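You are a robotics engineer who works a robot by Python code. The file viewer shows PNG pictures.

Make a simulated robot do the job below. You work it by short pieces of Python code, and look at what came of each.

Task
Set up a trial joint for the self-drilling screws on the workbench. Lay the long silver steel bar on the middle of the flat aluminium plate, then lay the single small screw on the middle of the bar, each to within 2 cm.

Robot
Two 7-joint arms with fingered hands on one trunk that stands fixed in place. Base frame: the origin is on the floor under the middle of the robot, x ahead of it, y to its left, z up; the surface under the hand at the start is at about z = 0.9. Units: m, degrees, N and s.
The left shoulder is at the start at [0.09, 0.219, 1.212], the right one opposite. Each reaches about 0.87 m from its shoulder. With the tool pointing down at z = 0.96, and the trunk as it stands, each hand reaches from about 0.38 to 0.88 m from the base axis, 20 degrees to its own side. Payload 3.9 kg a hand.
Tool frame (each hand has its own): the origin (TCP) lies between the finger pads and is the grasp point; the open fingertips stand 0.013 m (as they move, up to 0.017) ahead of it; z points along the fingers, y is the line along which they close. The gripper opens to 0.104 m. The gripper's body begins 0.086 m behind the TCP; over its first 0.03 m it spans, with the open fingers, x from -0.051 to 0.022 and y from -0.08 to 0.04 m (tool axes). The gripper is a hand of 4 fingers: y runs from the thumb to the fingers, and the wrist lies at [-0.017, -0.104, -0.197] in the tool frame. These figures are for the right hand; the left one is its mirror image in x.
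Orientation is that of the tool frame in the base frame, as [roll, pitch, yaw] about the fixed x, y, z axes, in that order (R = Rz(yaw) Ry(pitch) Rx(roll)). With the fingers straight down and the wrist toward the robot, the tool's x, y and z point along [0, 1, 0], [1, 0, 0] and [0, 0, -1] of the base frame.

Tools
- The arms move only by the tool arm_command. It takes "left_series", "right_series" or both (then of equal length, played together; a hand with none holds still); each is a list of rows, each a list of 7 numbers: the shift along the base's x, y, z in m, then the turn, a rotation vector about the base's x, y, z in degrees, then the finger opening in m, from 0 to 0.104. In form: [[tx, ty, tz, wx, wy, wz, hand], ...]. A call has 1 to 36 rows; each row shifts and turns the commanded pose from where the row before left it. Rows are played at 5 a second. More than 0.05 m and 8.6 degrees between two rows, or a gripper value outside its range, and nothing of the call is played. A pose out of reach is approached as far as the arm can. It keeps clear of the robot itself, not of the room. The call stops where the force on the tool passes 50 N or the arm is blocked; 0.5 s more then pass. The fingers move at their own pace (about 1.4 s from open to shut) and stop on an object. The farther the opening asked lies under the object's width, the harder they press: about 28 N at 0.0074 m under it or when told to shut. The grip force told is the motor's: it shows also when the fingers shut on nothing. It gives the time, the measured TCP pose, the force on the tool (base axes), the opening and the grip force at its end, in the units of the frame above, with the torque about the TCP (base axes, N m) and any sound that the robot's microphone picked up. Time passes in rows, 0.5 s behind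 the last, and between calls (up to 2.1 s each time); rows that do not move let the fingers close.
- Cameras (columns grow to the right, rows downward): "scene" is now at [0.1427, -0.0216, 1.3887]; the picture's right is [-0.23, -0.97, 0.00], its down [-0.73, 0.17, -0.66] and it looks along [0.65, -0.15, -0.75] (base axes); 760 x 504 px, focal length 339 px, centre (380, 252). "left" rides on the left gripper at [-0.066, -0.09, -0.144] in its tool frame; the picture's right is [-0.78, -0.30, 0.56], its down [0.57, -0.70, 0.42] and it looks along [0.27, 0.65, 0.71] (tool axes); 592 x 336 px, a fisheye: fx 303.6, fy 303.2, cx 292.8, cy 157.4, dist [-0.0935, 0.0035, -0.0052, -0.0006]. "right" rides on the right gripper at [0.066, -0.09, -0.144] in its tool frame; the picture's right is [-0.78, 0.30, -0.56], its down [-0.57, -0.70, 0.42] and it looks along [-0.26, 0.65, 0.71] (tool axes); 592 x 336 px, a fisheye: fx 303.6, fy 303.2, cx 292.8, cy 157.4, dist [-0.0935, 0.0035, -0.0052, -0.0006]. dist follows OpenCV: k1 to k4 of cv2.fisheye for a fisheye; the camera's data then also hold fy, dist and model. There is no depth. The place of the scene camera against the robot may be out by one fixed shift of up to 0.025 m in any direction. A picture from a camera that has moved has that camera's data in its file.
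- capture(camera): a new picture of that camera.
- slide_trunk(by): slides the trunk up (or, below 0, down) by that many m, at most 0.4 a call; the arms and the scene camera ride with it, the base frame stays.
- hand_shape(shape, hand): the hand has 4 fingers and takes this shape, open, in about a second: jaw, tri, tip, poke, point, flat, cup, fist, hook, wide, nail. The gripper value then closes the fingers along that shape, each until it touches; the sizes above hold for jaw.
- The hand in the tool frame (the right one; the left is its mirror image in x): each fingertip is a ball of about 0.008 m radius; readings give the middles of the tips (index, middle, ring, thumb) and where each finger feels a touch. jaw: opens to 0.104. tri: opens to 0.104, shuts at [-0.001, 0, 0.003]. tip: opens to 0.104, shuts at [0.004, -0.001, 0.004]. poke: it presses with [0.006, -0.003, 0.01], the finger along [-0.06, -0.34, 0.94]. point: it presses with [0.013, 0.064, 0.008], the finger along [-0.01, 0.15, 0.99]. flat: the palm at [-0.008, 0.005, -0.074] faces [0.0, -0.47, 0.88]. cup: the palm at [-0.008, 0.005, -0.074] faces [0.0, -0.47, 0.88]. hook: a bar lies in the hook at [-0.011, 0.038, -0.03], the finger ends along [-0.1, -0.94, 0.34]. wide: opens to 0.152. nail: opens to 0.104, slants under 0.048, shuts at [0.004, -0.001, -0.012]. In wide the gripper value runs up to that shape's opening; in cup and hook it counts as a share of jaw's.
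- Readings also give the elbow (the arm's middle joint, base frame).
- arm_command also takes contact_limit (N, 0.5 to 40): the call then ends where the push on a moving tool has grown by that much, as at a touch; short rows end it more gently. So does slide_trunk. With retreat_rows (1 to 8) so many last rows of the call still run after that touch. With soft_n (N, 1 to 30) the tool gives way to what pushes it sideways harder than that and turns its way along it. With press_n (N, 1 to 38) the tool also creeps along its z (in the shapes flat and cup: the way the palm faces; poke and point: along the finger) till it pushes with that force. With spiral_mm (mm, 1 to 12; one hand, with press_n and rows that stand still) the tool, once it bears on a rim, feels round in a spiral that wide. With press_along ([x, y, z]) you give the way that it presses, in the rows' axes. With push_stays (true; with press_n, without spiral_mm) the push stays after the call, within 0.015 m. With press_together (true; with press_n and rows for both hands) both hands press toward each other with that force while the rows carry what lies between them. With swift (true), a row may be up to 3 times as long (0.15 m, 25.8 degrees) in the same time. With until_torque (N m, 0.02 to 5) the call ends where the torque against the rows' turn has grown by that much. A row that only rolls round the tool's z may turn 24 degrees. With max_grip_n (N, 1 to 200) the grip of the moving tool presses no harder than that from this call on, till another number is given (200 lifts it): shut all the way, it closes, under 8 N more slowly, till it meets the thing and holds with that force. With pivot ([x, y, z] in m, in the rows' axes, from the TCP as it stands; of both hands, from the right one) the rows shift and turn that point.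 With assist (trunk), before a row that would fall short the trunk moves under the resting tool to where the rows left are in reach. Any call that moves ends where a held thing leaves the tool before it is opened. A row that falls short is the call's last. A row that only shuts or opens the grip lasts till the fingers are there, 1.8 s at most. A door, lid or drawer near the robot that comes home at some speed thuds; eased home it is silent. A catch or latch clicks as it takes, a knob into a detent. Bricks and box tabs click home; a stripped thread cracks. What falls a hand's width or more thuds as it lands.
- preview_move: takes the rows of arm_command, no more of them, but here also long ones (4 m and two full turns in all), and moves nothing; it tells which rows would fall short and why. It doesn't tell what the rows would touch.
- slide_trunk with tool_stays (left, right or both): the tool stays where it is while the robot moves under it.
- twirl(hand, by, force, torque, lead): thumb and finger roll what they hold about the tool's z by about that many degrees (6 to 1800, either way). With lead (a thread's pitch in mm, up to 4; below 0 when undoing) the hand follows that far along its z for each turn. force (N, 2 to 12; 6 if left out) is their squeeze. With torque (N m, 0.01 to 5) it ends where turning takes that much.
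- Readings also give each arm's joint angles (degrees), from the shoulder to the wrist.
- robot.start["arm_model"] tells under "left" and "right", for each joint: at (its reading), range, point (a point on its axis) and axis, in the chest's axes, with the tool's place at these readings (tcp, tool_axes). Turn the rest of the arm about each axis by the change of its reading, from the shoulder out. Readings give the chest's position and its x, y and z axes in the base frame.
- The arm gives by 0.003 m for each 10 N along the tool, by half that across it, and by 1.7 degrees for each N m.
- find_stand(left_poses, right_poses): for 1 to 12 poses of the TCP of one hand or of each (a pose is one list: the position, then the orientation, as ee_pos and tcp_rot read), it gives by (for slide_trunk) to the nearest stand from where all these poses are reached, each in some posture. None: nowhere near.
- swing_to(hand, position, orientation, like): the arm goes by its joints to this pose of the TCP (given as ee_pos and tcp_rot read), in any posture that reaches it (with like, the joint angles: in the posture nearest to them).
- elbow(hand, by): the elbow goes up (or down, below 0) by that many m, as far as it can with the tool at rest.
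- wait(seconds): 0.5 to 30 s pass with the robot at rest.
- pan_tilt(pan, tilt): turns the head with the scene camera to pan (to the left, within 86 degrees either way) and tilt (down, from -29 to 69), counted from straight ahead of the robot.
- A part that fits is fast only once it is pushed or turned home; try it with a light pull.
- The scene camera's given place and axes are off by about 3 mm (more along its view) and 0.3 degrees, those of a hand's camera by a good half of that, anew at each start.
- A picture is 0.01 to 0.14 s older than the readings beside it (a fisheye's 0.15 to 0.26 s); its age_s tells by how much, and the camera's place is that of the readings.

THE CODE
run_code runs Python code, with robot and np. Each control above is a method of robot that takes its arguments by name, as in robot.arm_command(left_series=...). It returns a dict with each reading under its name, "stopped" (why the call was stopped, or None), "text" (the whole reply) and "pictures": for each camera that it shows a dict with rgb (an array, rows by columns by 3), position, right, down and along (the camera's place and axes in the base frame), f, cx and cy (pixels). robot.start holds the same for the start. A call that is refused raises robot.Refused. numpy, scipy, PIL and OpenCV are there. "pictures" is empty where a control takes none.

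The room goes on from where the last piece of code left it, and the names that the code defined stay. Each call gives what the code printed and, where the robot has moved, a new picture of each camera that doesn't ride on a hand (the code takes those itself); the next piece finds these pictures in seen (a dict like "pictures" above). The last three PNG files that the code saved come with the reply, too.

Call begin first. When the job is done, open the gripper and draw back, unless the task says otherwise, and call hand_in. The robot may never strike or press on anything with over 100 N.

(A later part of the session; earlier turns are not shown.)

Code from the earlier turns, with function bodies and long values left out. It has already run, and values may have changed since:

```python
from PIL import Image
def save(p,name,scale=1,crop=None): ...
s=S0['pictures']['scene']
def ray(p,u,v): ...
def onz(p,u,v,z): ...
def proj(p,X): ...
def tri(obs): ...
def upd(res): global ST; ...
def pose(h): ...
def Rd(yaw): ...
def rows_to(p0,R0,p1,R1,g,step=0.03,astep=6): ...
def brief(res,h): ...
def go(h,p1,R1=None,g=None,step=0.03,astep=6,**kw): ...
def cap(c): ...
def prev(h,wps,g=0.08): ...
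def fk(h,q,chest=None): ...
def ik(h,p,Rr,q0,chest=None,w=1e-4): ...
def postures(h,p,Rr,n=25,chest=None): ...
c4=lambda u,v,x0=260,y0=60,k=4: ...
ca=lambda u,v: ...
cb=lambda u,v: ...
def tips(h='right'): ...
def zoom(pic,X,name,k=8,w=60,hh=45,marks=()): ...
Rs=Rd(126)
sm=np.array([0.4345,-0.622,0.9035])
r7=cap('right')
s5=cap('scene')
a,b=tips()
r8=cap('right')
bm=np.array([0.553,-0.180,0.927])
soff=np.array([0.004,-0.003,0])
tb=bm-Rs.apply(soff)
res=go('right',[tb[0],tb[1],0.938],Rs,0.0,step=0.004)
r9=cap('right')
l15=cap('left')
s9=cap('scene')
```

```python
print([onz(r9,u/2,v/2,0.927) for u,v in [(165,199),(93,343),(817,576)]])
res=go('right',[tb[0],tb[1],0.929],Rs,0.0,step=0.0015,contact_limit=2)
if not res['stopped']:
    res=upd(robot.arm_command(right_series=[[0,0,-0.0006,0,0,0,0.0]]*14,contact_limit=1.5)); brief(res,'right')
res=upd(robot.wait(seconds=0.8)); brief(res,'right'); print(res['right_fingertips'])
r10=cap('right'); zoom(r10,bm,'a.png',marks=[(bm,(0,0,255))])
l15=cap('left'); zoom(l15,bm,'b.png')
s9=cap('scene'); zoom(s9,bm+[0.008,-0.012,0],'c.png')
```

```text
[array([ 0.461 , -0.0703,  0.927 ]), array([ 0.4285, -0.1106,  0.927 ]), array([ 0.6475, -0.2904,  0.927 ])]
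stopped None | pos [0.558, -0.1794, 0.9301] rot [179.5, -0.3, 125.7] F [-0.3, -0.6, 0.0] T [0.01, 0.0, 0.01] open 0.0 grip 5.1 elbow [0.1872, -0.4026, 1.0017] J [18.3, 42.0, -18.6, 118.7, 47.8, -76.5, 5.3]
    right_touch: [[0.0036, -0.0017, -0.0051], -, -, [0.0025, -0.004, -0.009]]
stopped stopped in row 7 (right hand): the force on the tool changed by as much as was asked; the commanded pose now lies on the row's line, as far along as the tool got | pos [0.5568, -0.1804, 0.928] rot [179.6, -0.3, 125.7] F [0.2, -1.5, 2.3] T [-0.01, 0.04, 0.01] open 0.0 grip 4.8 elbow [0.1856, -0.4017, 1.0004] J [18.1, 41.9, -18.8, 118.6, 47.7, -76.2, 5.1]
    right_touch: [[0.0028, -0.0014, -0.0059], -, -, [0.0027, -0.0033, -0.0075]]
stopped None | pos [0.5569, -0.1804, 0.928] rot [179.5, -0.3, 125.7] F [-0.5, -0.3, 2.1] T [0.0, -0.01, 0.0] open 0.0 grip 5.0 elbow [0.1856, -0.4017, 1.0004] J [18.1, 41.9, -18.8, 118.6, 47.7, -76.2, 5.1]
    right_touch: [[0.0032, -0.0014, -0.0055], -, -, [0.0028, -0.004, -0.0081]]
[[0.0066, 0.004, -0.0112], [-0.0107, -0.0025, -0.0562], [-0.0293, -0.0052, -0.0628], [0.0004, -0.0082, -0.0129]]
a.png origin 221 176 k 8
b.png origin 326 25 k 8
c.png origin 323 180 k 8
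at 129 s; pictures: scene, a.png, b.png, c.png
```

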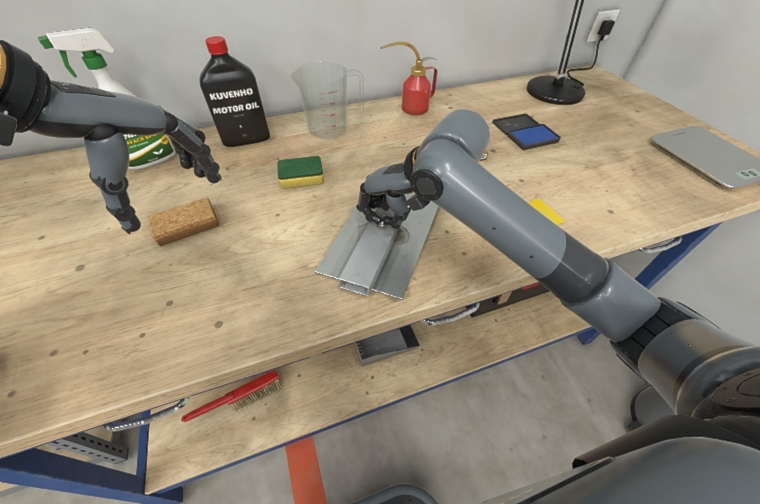

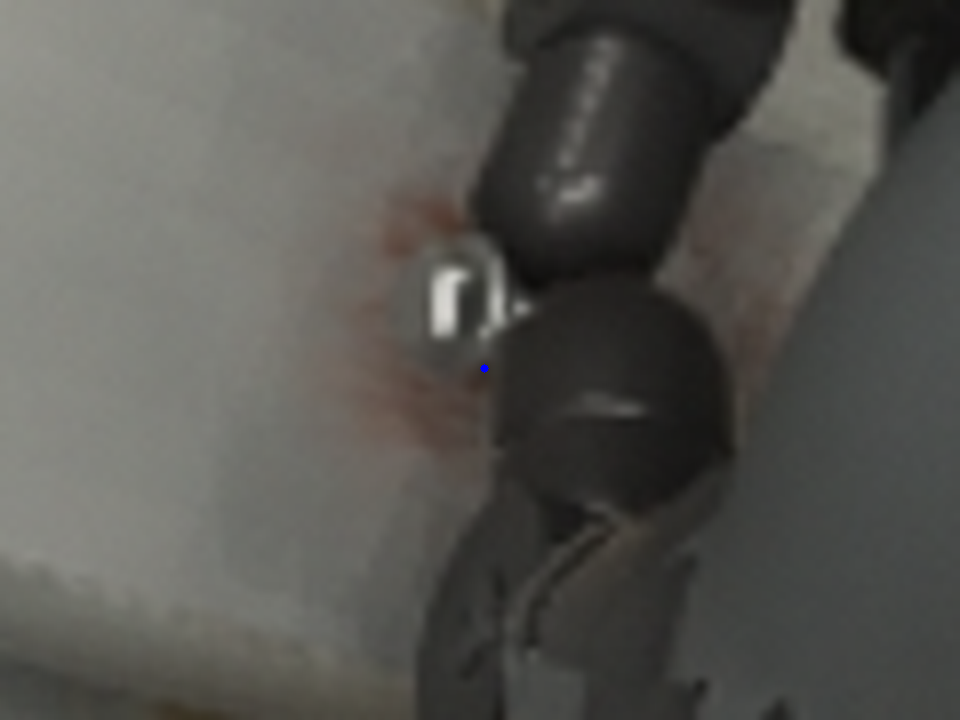

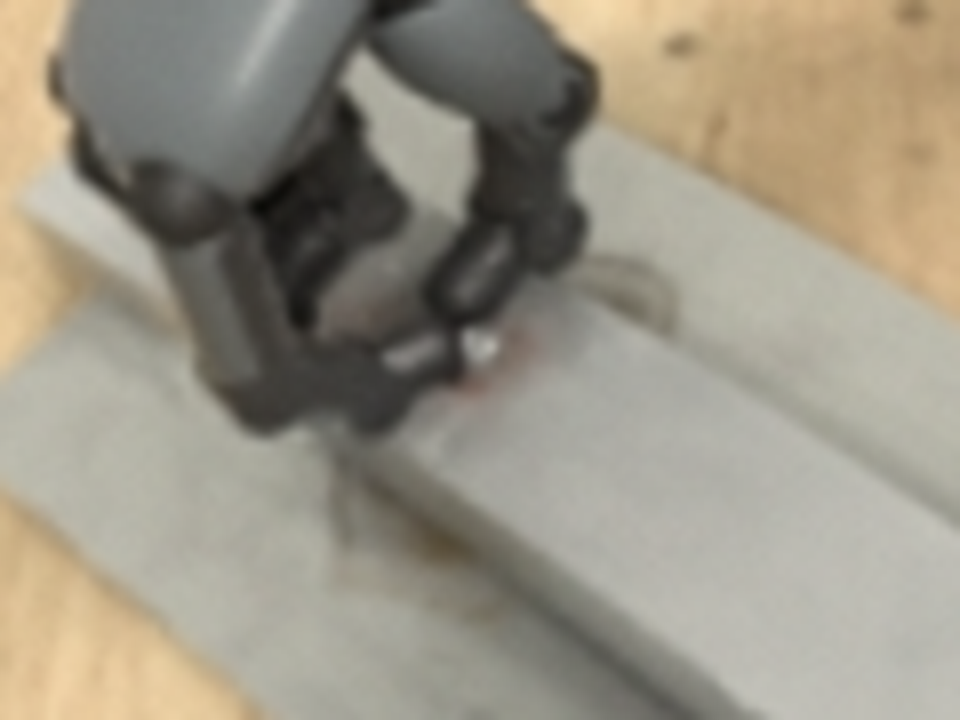

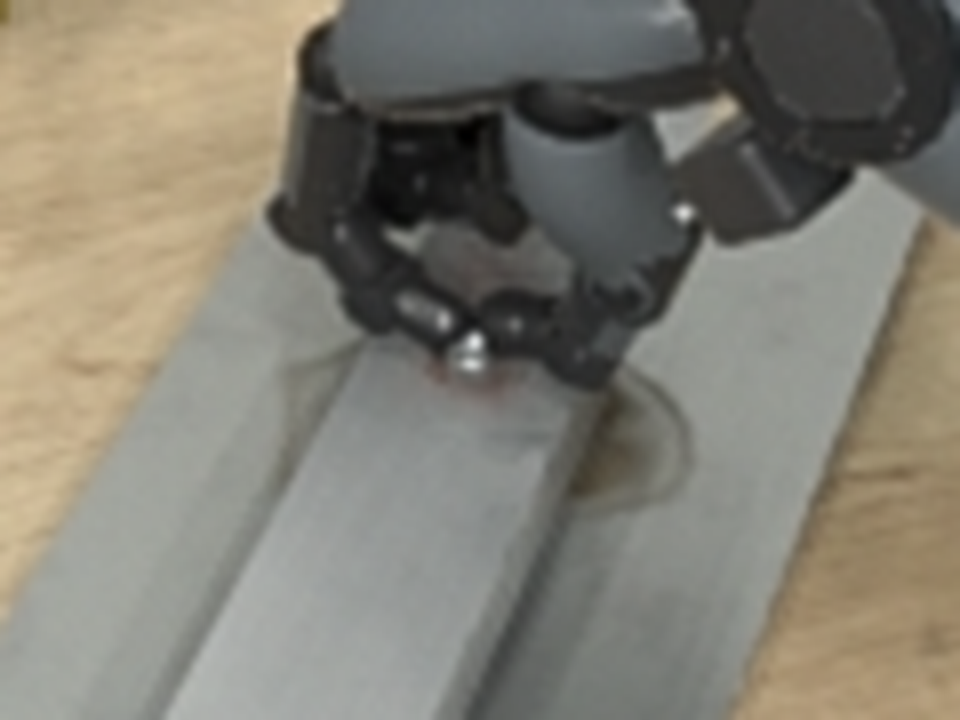

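```python
res=upd(robot.arm_command(right_series=[[0,0,0,0,0,0,g] for g in (0.004,0.004,0.008,0.008,0.012,0.012,0.016,0.016)])); brief(res,'right')
res=upd(robot.wait(seconds=1.0)); brief(res,'right'); print(res['right_fingertips'])
r11=cap('right'); f11=zoom(r11,bm,'a.png',marks=[(bm,(0,0,255))])
s9=cap('scene'); zoom(s9,bm+[0.008,-0.012,0],'c.png')
```

```text
stopped None | pos [0.5571, -0.1803, 0.9275] rot [179.6, -0.3, 125.7] F [0.1, -0.1, -0.4] T [-0.02, 0.0, -0.01] open 0.0142 grip 0.0 elbow [0.1856, -0.4017, 1.0004] J [18.1, 41.9, -18.8, 118.6, 47.6, -76.1, 5.1]
stopped None | pos [0.5571, -0.1803, 0.9275] rot [179.6, -0.3, 125.7] F [0.6, 0.1, 0.4] T [-0.02, -0.02, -0.05] open 0.0142 grip 0.2 elbow [0.1856, -0.4017, 1.0004] J [18.1, 41.9, -18.8, 118.6, 47.6, -76.1, 5.1]
[[0.0092, 0.015, -0.0107], [-0.0107, -0.0035, -0.0457], [-0.0301, -0.0071, -0.0542], [-0.0002, -0.0167, -0.0124]]
a.png origin 221 176 k 8
c.png origin 323 180 k 8
at 133 s; pictures: scene, a.png, c.png
```

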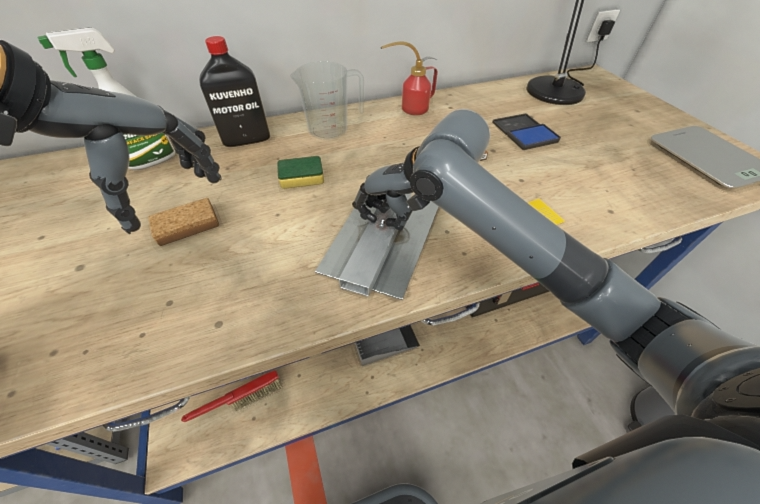

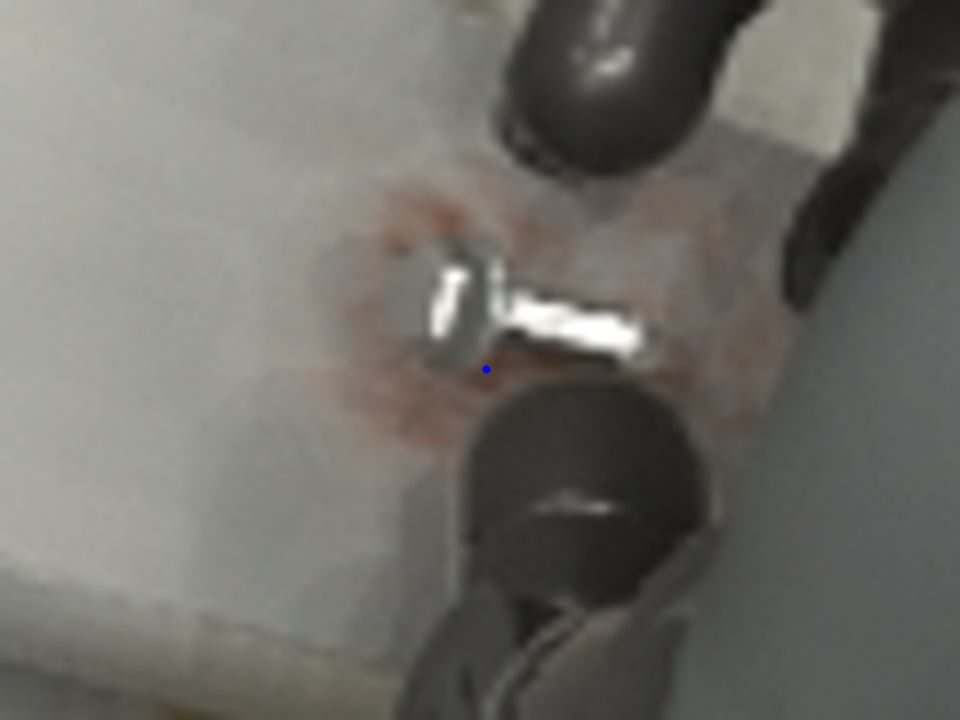

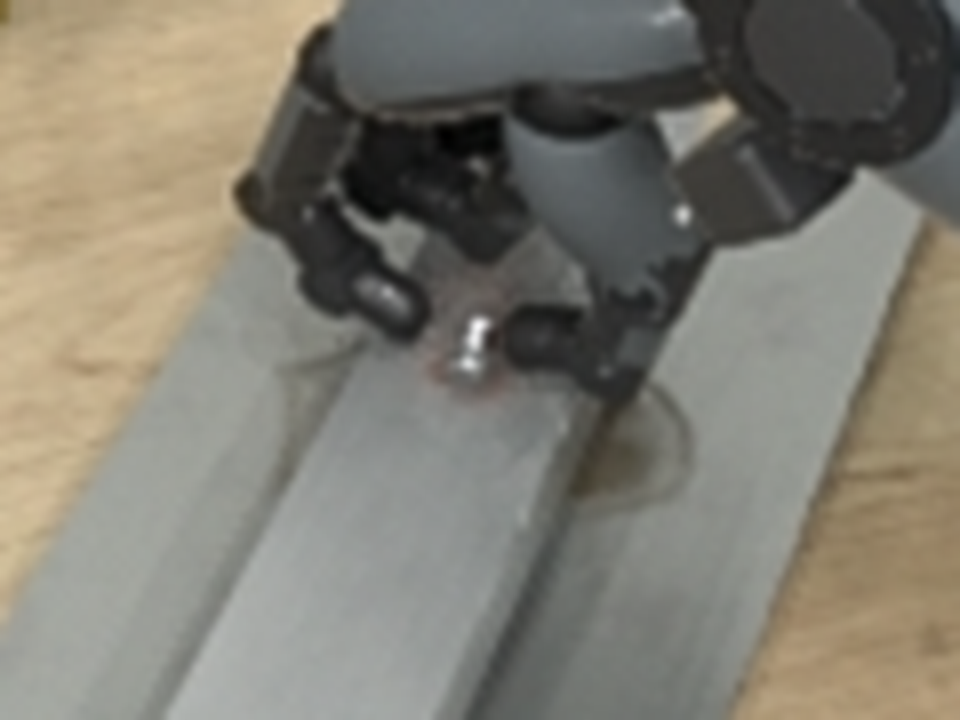

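```python
res=upd(robot.arm_command(right_series=[[0,0,0,0,0,0,0.022]]*2+[[0,0,0.003,0,0,0,0.022]]*4+[[0,0,0.008,0,0,0,0.022]]*4)); brief(res,'right')
go('right',[0.545,-0.23,1.03],Rs,0.022,step=0.015)
res=upd(robot.arm_command(right_series=[[0,0,0,0,0,0,0.104]]*2))
robot.wait(seconds=0.5)
r12=cap('right'); save(r12,'a.png',2)
go('right',[0.47,-0.42,1.14],Rd(100),0.104,step=0.025)
upd(robot.hand_shape(shape='jaw',hand='right'))
upd(robot.arm_command(left_series=[[0,0,0,0,0,0,0.104]]*2))
upd(robot.wait(seconds=5))
r13=cap('right'); l16=cap('left'); s10=cap('scene')
fs=zoom(s10,bm+[0.008,-0.012,0],'b.png',k=6,w=85,hh=80)
fr=zoom(r13,bm,'c.png',k=5,w=110,hh=90)
```

```text
stopped None | pos [0.5584, -0.1804, 0.9703] rot [179.6, -0.3, 125.7] F [0.5, -0.1, -0.7] T [-0.02, 0.01, -0.01] open 0.0214 grip 0.1 elbow [0.2009, -0.4072, 1.0152] J [21.9, 43.2, -16.2, 120.7, 51.2, -81.4, 7.3]
stopped None | pos [0.5445, -0.2285, 1.0304] rot [179.8, 0.0, 126.2] F [1.2, -0.5, 0.2] T [0.0, -0.04, 0.03] open 0.0214 grip 0.0 elbow [0.1991, -0.4272, 1.0367] J [22.3, 48.5, -5.3, 123.2, 61.9, -88.3, 4.6]
stopped None | pos [0.4702, -0.4219, 1.1421] rot [-179.9, -0.1, 100.2] F [0.1, -0.7, 0.3] T [0.01, 0.01, -0.03] open 0.096 grip 0.0 elbow [0.1238, -0.4876, 1.0897] J [7.2, 63.2, 30.9, 123.9, 74.4, -99.5, 12.7]
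b.png origin 298 145 k 6
c.png origin 2 5 k 5
at 158 s; pictures: scene, a.png, b.png, c.png
```

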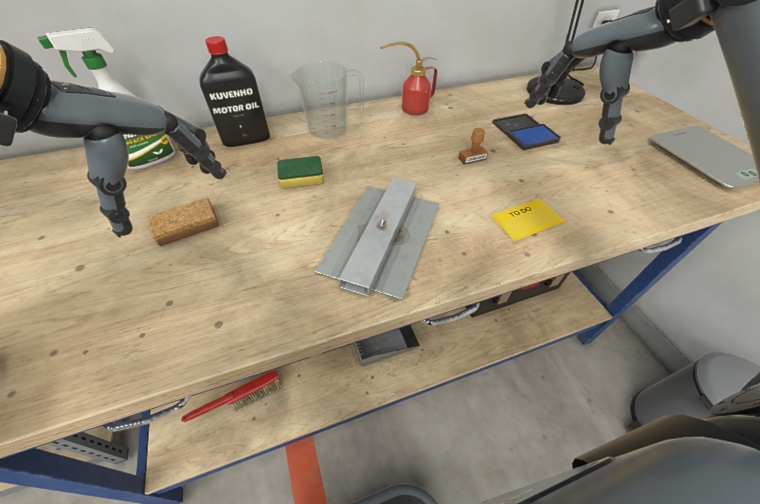

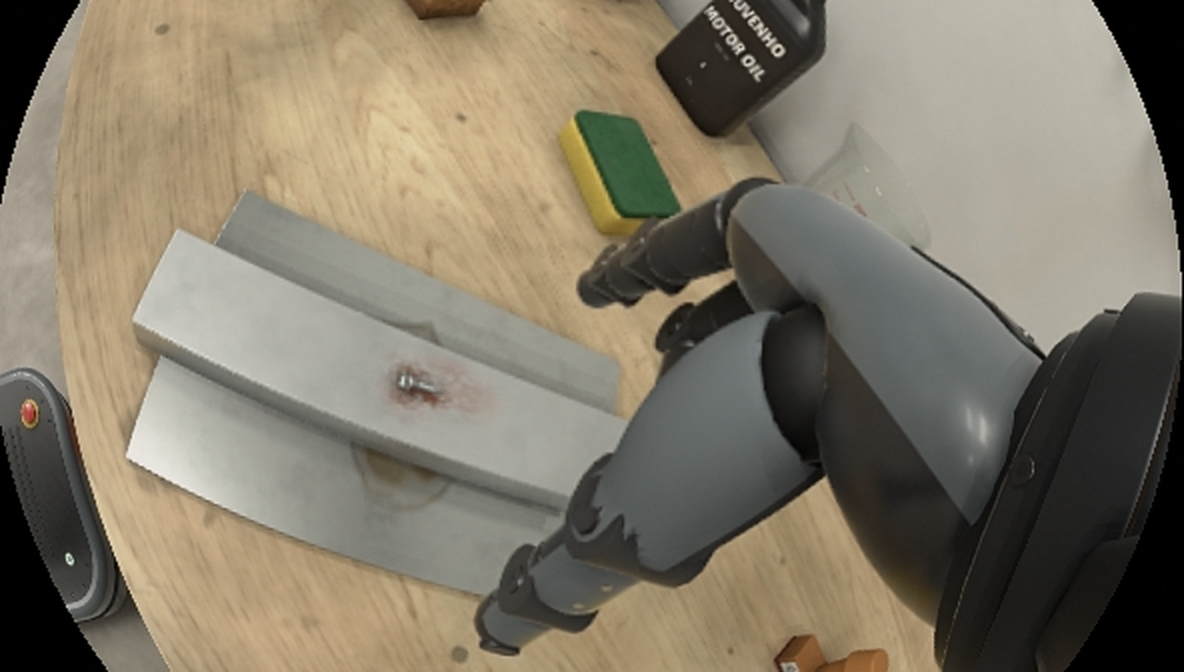

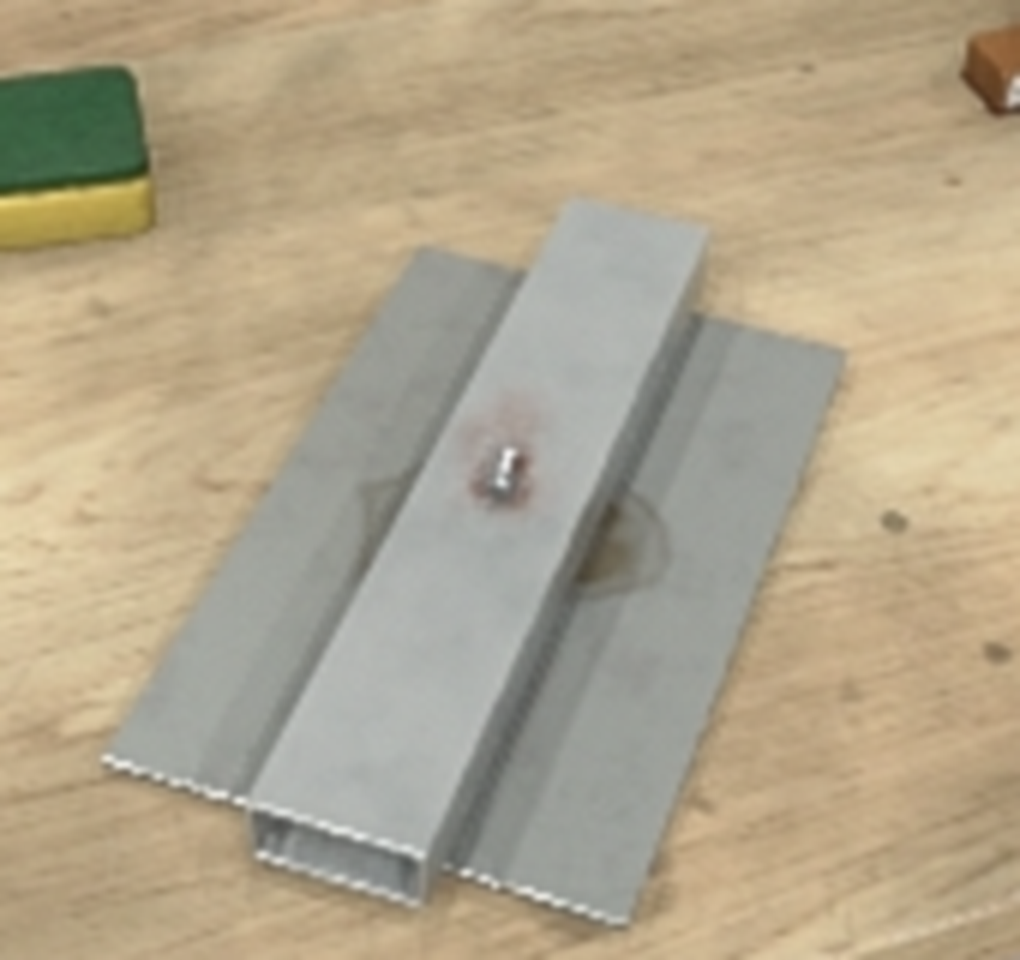

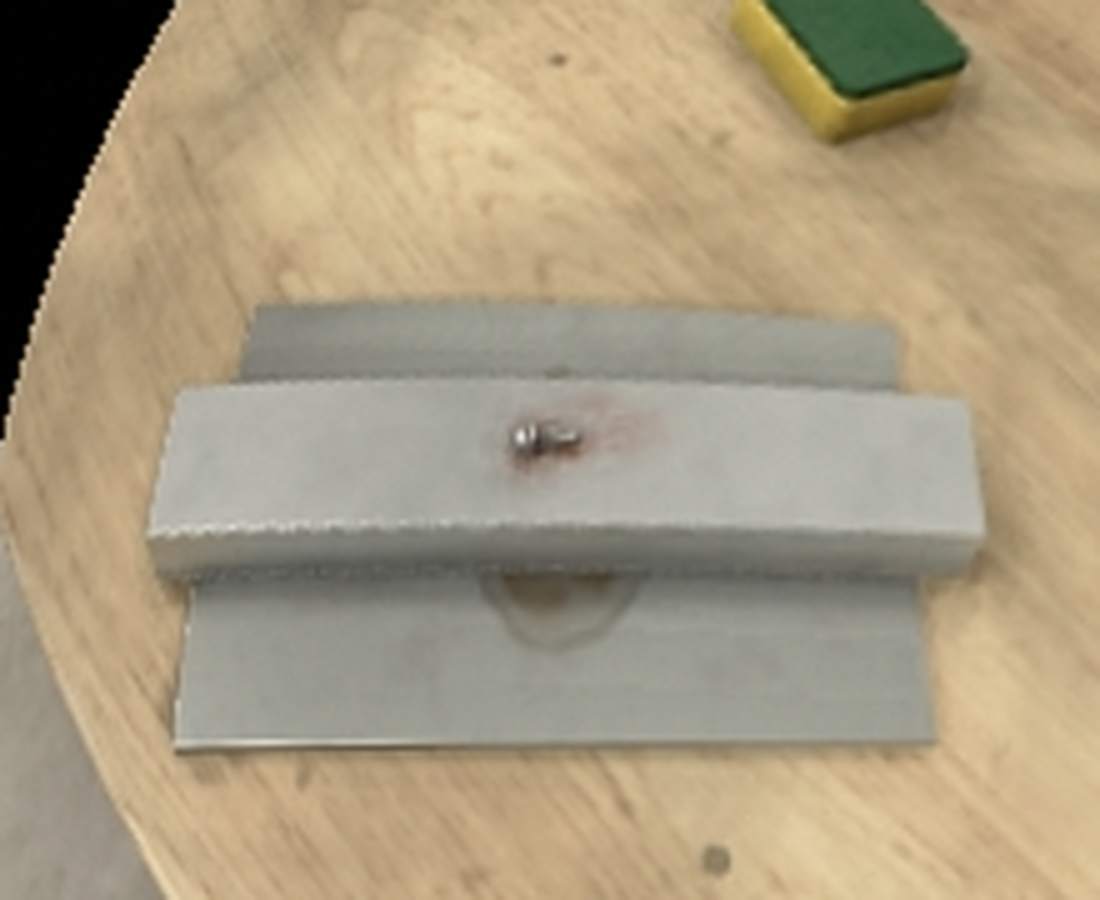

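```python
for nm,pic,f,pl,br,scw in [('scene',s10,fs,[(420,247),(848,352),(628,923),(101,762)],[(571,198),(710,230),(425,850),(250,803)],(505,472)),('right',r13,fr,[(258,305),(896,326),(936,742),(176,747)],[(182,388),(968,401),(986,534),(148,534)],(546,438))]:
    A=np.mean([onz(pic,*f(*q),0.902) for q in pl],0); B=np.mean([onz(pic,*f(*q),0.927) for q in br],0); C=onz(pic,*f(*scw),0.931)
    print(nm,A,B,C,'bar-plate mm',1000*np.linalg.norm((B-A)[:2]),'screw-bar mm',1000*np.linalg.norm((C-B)[:2]))
upd(robot.pan_tilt(pan=-13.1,tilt=48.5))
sE=cap('scene'); Image.fromarray(np.vstack([s['rgb'],sE['rgb']])).save('a.png')
```

```text
scene [ 0.5629 -0.191   0.902 ] [ 0.5649 -0.1917  0.927 ] [ 0.5647 -0.1904  0.931 ] bar-plate mm 2.125117558590332 screw-bar mm 1.2859004285766156
right [ 0.5535 -0.1779  0.902 ] [ 0.5537 -0.177   0.927 ] [ 0.5529 -0.175   0.931 ] bar-plate mm 0.9898944833421862 screw-bar mm 2.0632976842124684
at 161 s; pictures: scene, a.png
```

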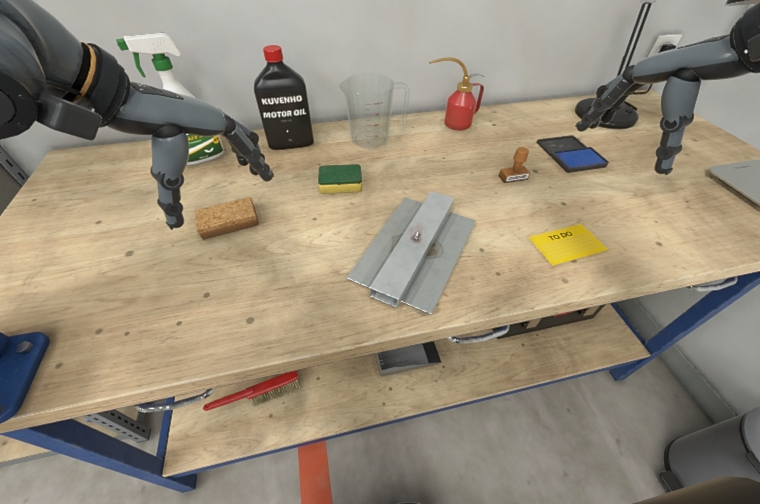

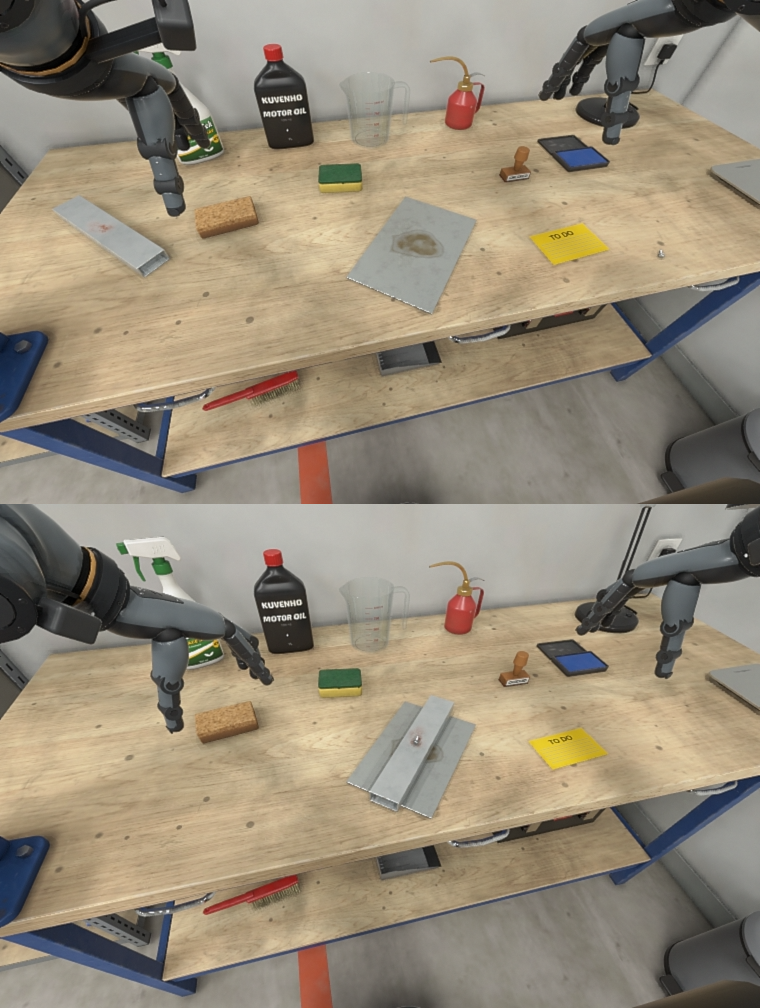

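Request:
hand_in()

```text
Handed in.
```

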